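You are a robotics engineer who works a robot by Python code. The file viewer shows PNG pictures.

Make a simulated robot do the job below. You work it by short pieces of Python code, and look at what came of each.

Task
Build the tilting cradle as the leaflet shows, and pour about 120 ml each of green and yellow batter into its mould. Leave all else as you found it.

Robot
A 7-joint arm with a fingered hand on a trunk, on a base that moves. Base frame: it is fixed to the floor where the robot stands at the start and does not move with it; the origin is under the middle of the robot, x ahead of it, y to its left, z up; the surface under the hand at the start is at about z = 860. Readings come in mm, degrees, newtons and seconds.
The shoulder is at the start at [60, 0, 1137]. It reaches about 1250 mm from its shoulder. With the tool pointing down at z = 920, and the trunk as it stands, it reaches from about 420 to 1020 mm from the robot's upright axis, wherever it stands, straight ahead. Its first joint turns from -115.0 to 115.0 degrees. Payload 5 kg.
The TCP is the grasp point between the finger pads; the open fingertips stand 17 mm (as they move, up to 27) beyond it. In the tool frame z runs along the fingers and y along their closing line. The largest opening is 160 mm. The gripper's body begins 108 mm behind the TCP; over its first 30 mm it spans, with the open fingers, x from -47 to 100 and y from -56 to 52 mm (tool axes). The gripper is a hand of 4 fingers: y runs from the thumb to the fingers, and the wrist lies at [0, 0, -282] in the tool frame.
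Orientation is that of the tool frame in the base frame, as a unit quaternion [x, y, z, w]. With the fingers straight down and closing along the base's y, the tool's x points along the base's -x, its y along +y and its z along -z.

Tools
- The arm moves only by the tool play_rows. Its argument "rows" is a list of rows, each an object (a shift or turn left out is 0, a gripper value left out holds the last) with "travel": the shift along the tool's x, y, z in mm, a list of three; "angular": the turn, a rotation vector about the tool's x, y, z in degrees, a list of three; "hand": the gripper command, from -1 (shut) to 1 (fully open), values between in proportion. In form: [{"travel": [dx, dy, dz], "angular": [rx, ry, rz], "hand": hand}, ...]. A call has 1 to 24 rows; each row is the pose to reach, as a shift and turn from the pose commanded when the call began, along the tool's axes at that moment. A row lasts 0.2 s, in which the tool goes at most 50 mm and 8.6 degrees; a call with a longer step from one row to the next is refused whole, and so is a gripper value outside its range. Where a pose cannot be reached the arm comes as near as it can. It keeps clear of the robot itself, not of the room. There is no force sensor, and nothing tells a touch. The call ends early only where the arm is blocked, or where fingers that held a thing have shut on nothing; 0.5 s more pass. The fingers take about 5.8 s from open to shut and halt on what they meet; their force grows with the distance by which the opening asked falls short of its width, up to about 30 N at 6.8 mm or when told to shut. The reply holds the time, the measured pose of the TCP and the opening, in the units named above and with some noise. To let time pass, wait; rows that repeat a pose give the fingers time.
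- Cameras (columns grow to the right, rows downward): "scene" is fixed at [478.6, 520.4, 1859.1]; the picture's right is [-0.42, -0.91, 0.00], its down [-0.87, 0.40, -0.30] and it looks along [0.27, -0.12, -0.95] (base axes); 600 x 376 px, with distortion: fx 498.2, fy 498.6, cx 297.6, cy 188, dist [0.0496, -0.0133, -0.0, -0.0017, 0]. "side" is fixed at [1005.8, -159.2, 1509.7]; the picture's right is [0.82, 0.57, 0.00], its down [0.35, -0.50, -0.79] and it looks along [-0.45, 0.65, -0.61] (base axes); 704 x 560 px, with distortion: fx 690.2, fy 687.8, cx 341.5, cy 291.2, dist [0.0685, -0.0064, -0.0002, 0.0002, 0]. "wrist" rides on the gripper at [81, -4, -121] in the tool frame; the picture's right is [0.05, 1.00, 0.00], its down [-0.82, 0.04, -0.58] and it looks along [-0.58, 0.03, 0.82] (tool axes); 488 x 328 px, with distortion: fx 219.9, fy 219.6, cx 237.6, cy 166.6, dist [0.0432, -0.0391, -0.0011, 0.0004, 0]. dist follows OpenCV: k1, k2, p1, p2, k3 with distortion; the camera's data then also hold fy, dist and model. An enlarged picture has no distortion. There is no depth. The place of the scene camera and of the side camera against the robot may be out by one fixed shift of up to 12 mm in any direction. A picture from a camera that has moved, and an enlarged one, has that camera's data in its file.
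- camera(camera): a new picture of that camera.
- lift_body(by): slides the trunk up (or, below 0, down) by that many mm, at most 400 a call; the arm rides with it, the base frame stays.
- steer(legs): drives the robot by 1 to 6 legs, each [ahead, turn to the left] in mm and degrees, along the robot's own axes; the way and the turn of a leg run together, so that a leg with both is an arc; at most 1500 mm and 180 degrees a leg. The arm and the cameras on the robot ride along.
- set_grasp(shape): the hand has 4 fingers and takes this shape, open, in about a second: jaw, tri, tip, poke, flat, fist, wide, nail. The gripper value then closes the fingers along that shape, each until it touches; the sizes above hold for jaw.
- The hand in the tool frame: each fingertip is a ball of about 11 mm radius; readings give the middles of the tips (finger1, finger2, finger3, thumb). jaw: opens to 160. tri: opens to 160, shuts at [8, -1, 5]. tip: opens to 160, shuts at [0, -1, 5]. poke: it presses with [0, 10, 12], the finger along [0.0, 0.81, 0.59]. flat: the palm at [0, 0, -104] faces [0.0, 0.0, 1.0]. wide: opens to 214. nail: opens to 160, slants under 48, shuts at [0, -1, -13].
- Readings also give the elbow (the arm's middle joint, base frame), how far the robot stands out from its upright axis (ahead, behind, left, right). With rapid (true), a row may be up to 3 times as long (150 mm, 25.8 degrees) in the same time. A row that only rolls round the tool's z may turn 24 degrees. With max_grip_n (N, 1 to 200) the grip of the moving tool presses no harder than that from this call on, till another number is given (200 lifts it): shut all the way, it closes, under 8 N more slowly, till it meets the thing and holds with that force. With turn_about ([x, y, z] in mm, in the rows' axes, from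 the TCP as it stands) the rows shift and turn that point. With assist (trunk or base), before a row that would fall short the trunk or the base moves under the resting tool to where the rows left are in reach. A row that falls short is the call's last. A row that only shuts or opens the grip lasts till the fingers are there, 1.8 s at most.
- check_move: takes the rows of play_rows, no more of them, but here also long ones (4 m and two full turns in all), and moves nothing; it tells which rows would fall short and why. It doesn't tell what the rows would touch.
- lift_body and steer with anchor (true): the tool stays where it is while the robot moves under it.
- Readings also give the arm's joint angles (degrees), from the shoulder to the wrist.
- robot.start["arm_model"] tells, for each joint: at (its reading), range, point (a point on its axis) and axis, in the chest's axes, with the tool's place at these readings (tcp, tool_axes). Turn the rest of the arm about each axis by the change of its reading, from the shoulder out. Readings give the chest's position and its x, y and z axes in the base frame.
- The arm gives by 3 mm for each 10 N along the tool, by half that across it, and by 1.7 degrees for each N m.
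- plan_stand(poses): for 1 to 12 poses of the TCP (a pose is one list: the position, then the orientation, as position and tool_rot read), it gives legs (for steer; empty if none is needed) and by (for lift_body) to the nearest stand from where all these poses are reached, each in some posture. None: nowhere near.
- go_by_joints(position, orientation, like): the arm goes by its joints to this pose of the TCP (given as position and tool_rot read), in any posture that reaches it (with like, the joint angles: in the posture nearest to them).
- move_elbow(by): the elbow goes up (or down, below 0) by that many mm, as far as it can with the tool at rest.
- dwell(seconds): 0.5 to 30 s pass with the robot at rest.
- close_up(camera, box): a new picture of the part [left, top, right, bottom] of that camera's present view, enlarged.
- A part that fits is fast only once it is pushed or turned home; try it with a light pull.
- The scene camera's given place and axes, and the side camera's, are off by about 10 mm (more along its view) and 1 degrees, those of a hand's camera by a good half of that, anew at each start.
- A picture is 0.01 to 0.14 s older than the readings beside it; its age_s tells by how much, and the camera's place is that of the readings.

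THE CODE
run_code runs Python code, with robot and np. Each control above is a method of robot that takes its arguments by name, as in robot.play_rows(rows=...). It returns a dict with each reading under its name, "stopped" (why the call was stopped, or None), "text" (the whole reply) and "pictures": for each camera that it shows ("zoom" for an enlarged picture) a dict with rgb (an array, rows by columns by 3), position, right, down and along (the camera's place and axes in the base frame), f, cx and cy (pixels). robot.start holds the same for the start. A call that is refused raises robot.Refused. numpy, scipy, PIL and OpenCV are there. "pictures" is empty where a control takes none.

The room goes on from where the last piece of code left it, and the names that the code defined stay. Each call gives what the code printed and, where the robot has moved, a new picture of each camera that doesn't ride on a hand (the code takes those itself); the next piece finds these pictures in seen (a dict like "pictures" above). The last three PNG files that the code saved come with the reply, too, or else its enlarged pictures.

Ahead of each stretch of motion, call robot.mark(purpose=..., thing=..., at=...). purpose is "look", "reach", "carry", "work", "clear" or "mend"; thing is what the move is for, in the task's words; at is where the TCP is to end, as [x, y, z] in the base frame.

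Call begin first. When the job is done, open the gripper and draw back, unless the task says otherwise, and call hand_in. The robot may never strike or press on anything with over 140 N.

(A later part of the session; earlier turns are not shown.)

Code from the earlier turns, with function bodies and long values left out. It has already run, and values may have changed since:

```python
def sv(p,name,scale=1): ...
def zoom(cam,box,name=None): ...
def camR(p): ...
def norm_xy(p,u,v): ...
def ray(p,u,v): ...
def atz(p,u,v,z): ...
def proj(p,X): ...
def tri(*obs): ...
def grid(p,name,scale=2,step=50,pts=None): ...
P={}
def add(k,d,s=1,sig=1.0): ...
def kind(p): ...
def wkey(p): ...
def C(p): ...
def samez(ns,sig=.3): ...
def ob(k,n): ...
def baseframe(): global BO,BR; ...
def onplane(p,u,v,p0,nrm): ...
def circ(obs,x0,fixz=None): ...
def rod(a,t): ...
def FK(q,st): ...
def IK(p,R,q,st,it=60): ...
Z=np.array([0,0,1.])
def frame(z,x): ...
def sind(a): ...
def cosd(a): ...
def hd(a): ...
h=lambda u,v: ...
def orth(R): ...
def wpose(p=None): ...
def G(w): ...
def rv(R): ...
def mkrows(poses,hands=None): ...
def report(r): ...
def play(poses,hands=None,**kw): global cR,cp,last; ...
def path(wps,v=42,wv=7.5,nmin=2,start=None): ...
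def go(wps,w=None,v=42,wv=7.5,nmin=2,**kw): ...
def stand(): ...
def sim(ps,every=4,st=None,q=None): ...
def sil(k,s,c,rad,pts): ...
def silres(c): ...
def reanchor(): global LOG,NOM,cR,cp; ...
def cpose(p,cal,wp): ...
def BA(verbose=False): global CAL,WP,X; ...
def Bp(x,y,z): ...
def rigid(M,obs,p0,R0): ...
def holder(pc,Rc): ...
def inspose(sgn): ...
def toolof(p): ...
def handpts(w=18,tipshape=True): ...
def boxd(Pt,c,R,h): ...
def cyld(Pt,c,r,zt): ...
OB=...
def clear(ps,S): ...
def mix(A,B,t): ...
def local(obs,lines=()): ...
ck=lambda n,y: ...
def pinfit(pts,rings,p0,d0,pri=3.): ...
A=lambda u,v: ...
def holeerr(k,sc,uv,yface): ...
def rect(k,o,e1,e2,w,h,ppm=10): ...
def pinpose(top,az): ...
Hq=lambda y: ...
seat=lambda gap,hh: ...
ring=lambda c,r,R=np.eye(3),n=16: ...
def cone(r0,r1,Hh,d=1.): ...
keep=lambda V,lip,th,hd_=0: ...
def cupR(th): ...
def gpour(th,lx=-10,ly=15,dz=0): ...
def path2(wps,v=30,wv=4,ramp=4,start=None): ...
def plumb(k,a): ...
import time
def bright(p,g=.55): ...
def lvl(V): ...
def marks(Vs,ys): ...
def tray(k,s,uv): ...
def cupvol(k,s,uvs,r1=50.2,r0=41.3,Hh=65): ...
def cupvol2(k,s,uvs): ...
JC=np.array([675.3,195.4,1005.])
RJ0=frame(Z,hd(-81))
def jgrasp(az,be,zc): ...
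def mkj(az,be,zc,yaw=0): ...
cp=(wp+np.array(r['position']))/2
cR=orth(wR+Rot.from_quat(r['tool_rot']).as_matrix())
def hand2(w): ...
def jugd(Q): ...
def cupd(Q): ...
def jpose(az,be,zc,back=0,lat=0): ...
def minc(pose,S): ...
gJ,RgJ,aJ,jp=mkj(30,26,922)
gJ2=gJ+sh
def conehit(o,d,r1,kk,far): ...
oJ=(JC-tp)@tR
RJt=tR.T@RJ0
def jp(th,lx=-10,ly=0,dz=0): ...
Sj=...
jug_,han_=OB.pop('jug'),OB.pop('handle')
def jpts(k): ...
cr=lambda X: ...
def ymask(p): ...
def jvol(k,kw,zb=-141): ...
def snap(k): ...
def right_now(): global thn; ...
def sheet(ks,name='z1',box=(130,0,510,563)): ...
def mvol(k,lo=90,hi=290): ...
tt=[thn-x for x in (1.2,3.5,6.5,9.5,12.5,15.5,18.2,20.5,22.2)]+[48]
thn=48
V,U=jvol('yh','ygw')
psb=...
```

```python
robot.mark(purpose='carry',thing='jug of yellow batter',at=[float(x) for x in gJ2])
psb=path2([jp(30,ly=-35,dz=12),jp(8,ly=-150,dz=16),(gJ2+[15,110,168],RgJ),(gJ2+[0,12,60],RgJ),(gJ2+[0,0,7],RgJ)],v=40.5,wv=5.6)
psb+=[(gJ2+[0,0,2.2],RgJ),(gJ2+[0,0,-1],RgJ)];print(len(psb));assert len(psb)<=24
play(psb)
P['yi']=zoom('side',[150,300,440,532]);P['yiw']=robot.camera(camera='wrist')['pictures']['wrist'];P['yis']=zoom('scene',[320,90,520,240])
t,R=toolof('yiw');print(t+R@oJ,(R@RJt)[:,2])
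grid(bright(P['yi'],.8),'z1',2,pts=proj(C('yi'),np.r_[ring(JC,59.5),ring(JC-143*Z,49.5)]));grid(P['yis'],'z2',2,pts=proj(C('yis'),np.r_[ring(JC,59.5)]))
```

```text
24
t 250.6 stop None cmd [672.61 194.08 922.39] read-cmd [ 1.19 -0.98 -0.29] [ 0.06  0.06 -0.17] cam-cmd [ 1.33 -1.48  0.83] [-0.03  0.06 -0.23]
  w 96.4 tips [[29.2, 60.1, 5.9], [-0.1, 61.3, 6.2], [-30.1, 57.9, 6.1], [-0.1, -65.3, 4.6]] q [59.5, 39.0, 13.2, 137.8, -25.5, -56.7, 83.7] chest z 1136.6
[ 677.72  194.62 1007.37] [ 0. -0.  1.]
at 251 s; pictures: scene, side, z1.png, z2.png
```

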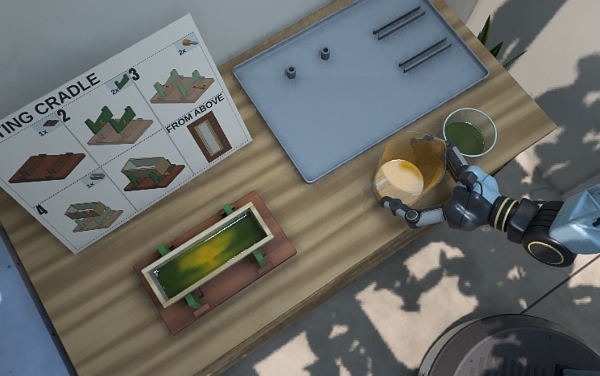

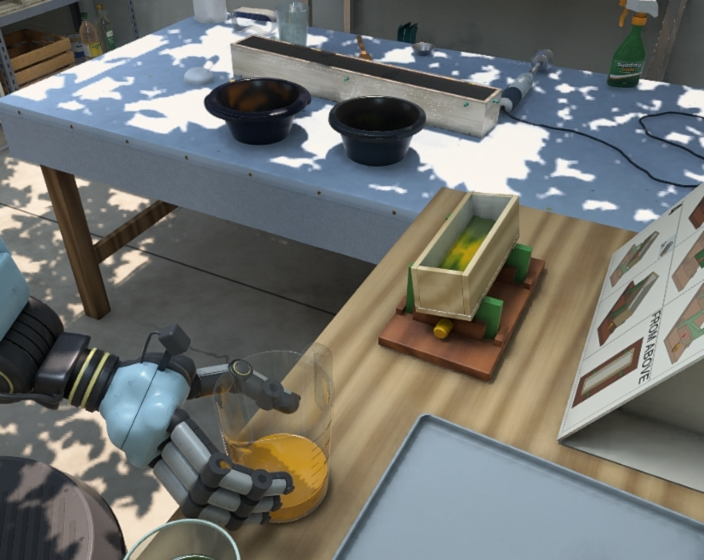

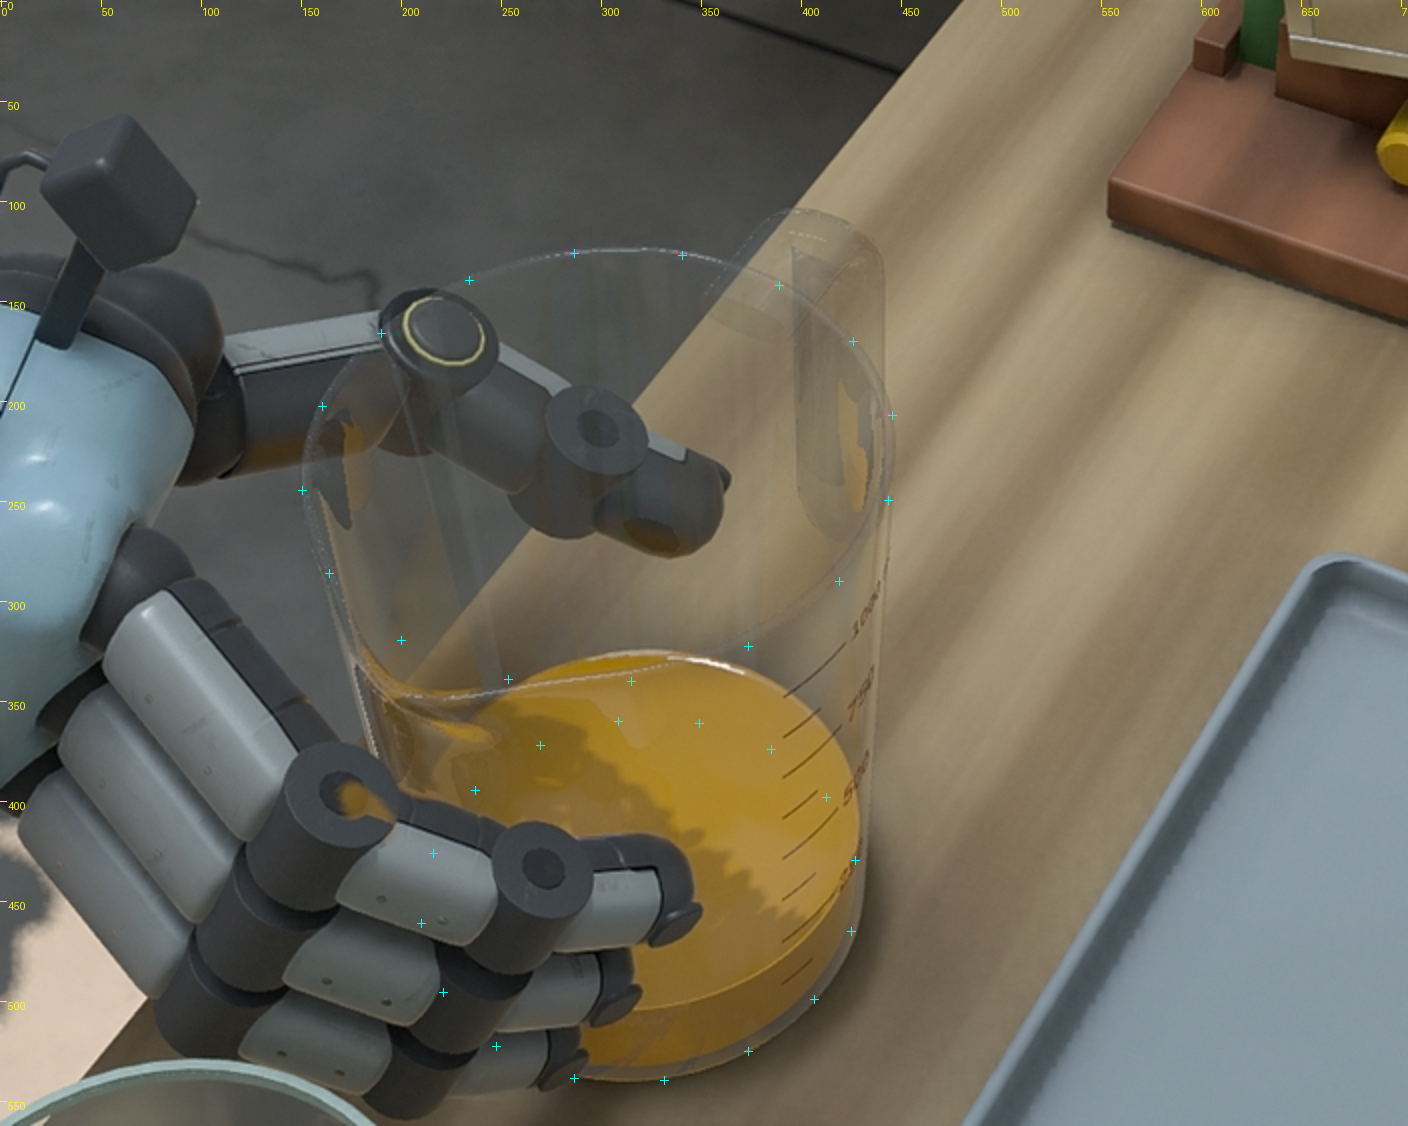

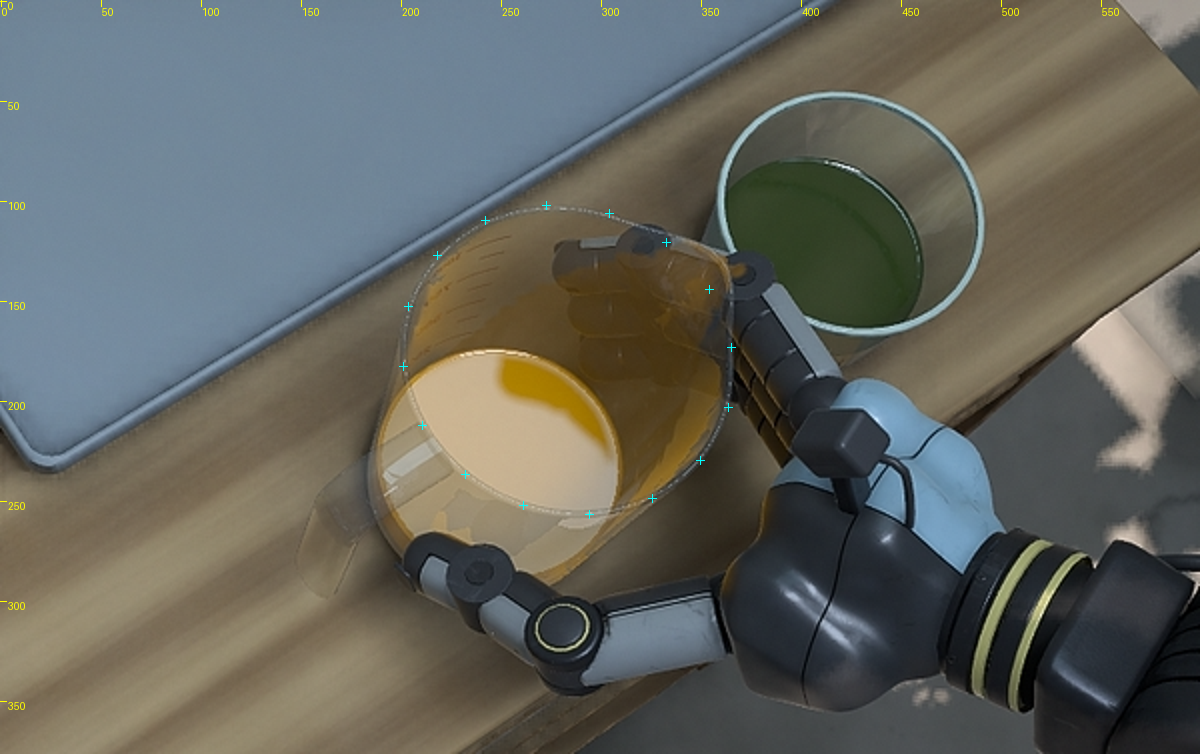

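```python
OB['jug']=jug_;OB['han']=han_
pe,Re=jpose(10,60,972,100,3)
pso=path2([jpose(22,32,922,25,1),jpose(15,39,924,50,3),jpose(10,50,934,75,3),jpose(10,60,972,100,3),jpose(10,63,1040,112,3)],v=24,wv=5,ramp=3)
print(len(pso));clear([(cp,cR)]+pso,hand2(131))
print([round(float(np.linalg.norm(p-282*R[:,2]-[36,43,1137]))) for p,R in pso])
print(robot.check_move(rows=mkrows(pso))['text']);print(pso[-1][0]);clear(pso[-1:],hand2(131))
```

```text
14
   table (19, 0, [-30.0, 76.0, 6.0])
   cup (9, 3, [0.0, 79.0, -17.0])
   jug (5, 0, [30.0, 68.0, -53.0])
   han (6, 0, [0.0, -78.0, 4.0])
[424, 415, 403, 393, 387, 388, 393, 401, 410, 423, 428, 435, 442, 445]
every row is in reach
fingertips at the last pose, as now bent (base frame): [[603.0, 117.0, 1052.0], [577.0, 111.0, 1039.0], [550.0, 110.0, 1025.0], [554.0, 236.0, 1041.0]]
[ 563.46  171.62 1044.46]
   jug (63, 0, [30.0, 76.0, 6.0])
at 252 s; pictures: scene, side
```

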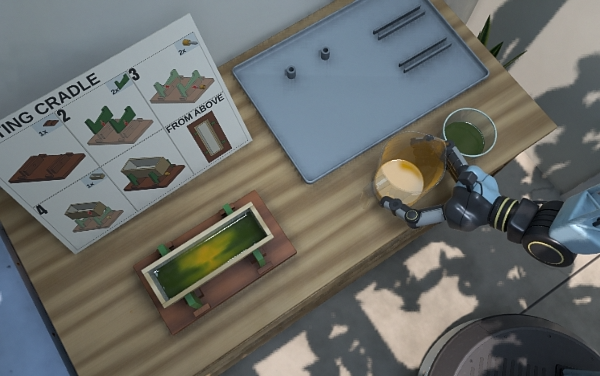

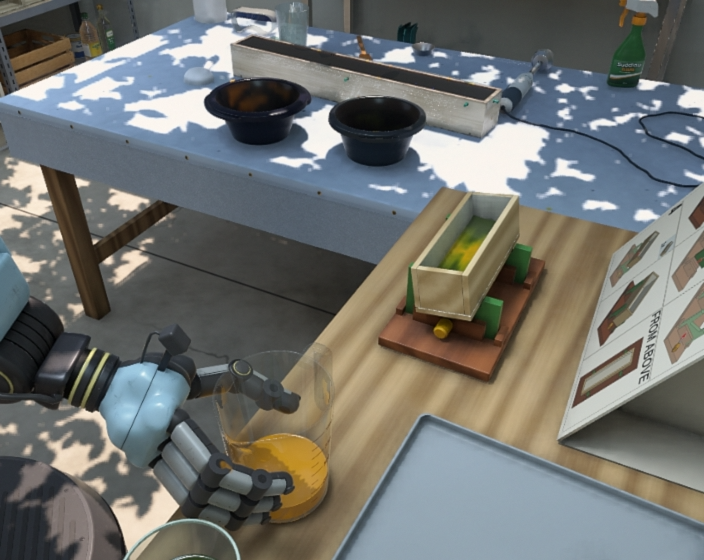

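```python
robot.mark(purpose='clear',thing='jug of yellow batter',at=[float(x) for x in pso[-1][0]])
r=play([(cp,cR)],[G(131)])
assert r['gripper_width']>126
play(pso,[G(131)]*9+[G(138),G(145),G(152),G(158),1])
P['f1']=zoom('side',[195,400,360,532]);grid(bright(P['f1'],.8),'z1',2)
P['f2']=zoom('side',[340,180,600,390]);grid(bright(P['f2'],.7),'z2',2,pts=proj(C('f2'),marks([120,240],[101.8])))
P['f3']=zoom('scene',[100,185,340,340]);grid(bright(P['f3'],.7),'z3',2)
```

```text
t 253.3 stop None cmd [672.61 194.08 922.39] read-cmd [ 0.89 -1.08 -0.19] [ 0.06  0.06 -0.17] cam-cmd [ 1.23 -1.57  0.71] [ 0.03  0.02 -0.24]
  w 128.9 tips [[30.1, 75.7, 6.5], [-0.1, 76.1, 6.0], [-30.1, 75.9, 5.3], [0.6, -77.9, 3.5]] q [59.5, 39.1, 13.2, 137.8, -25.5, -56.8, 83.7] chest z 1136.6
t 257.1 stop None cmd [ 563.46  171.62 1044.46] read-cmd [-1.16 -0.42  1.74] [ 0.08 -0.17  0.05] cam-cmd [-0.54  0.13  0.9 ] [-0.21 -0.13 -0.07]
  w 158.2 tips [[30.5, 90.2, 6.4], [0.0, 90.9, 5.7], [-30.5, 90.0, 5.5], [-0.2, -93.0, 3.9]] q [2.9, 7.0, -34.6, 135.7, 9.4, 11.6, 85.6] chest z 1136.8
at 258 s; pictures: scene, side, z1.png, z2.png, z3.png
```

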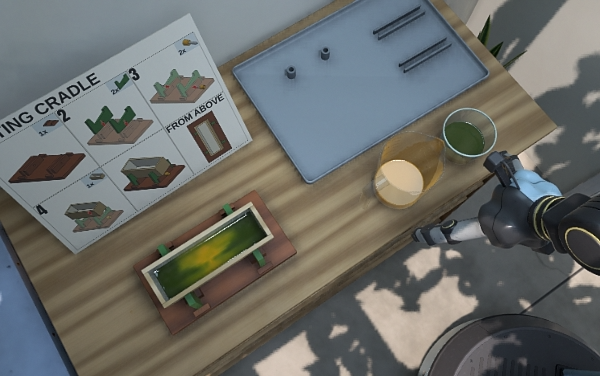

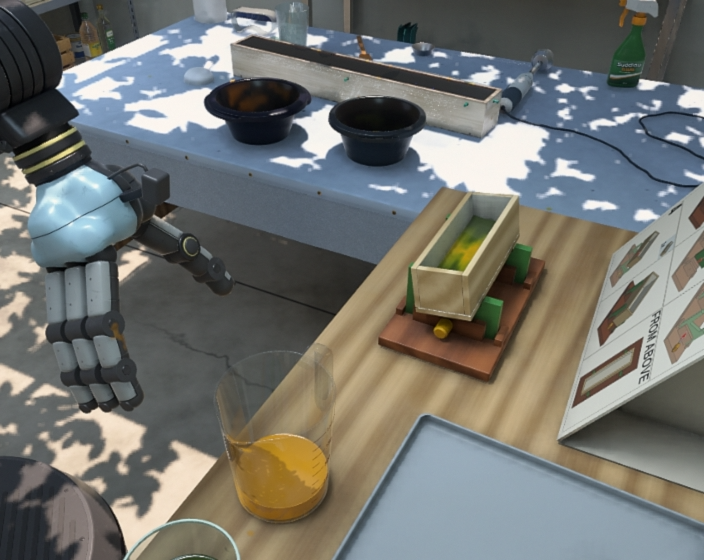

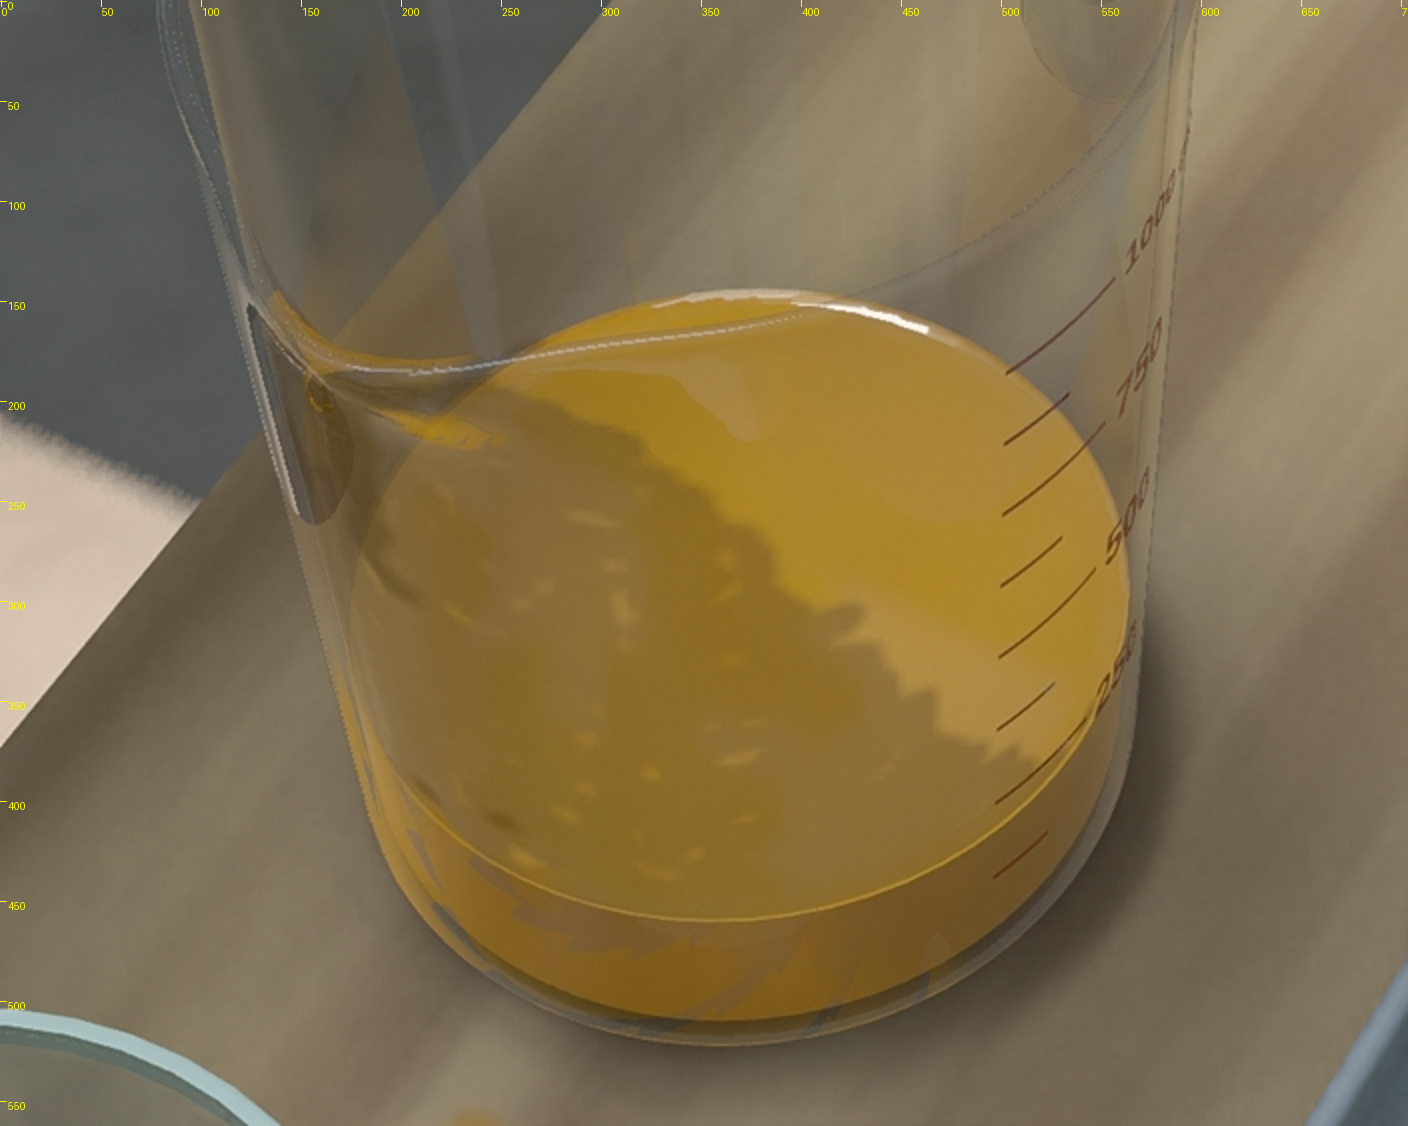

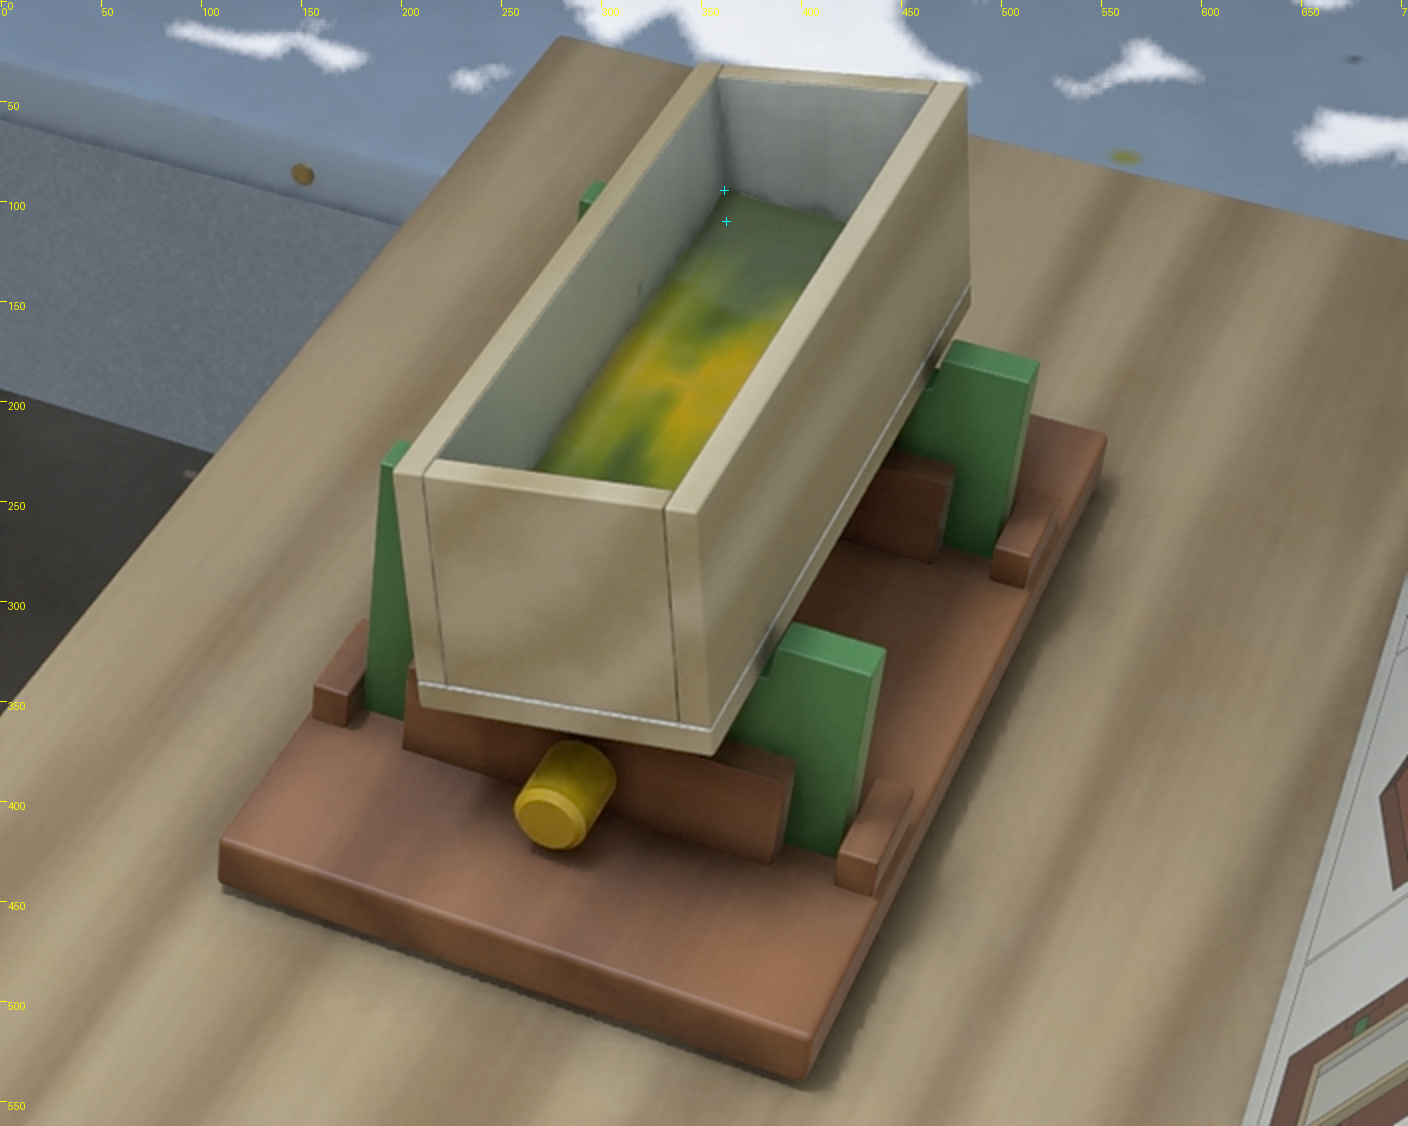

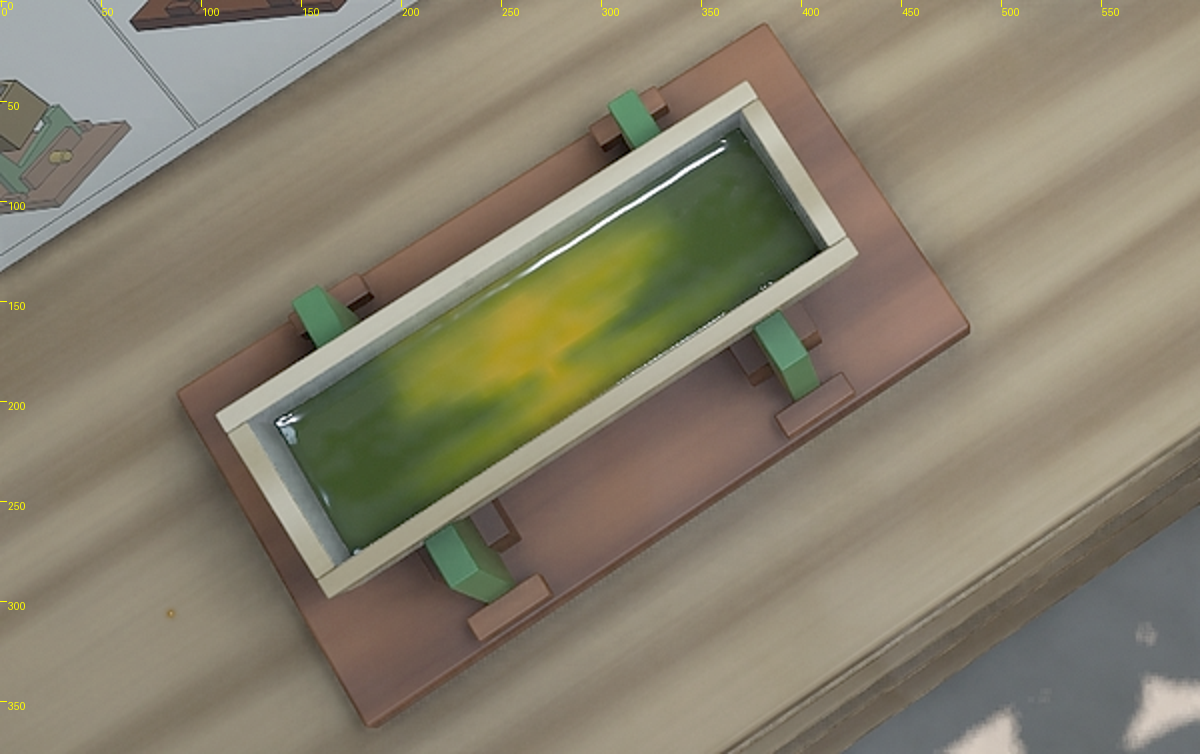

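```python
P['f4']=zoom('side',[190,470,320,560]);grid(bright(P['f4'],.8),'z1',1)
P['f5']=zoom('scene',[350,95,510,225]);grid(bright(P['f5'],.7),'z2',2)
P['f6']=zoom('scene',[70,255,200,360]);grid(bright(P['f6'],.7),'z3',1)
```

```text
at 258 s; pictures: z1.png, z2.png, z3.png
```

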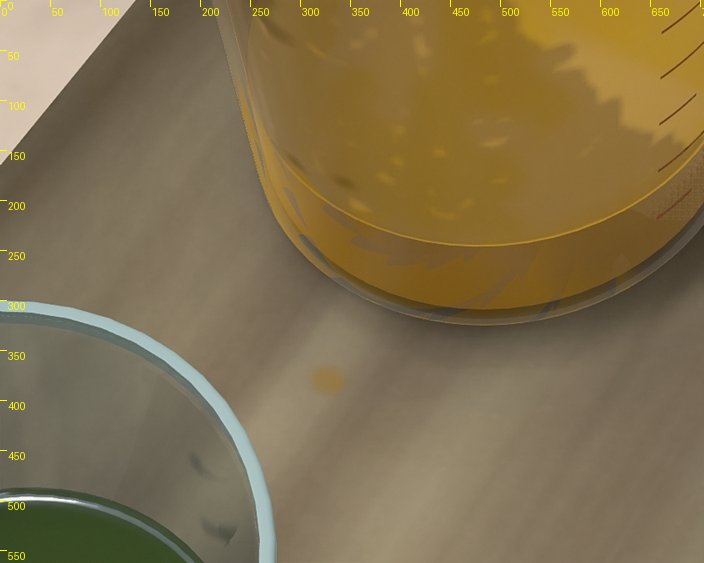

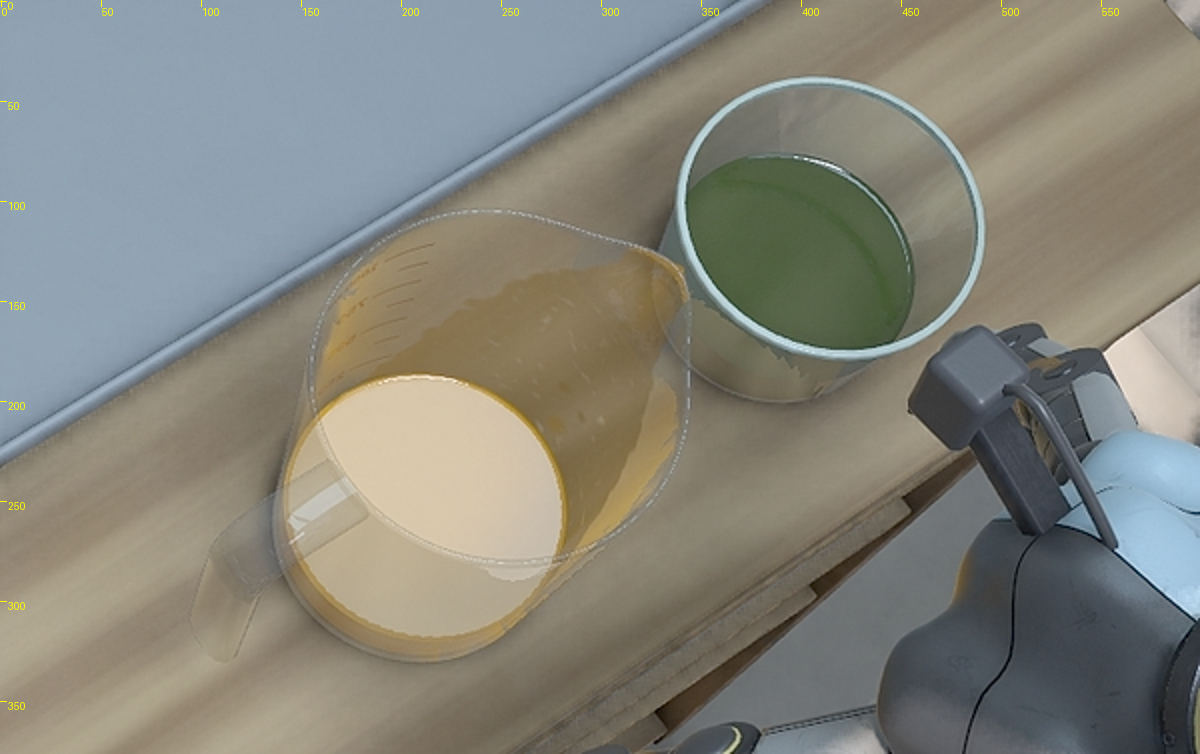

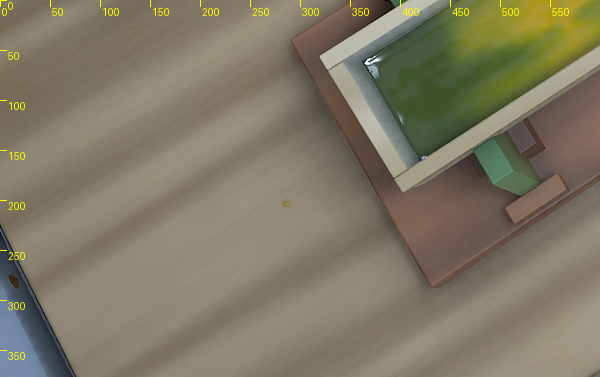

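Request:
hand_in()

```text
Handed in.
```

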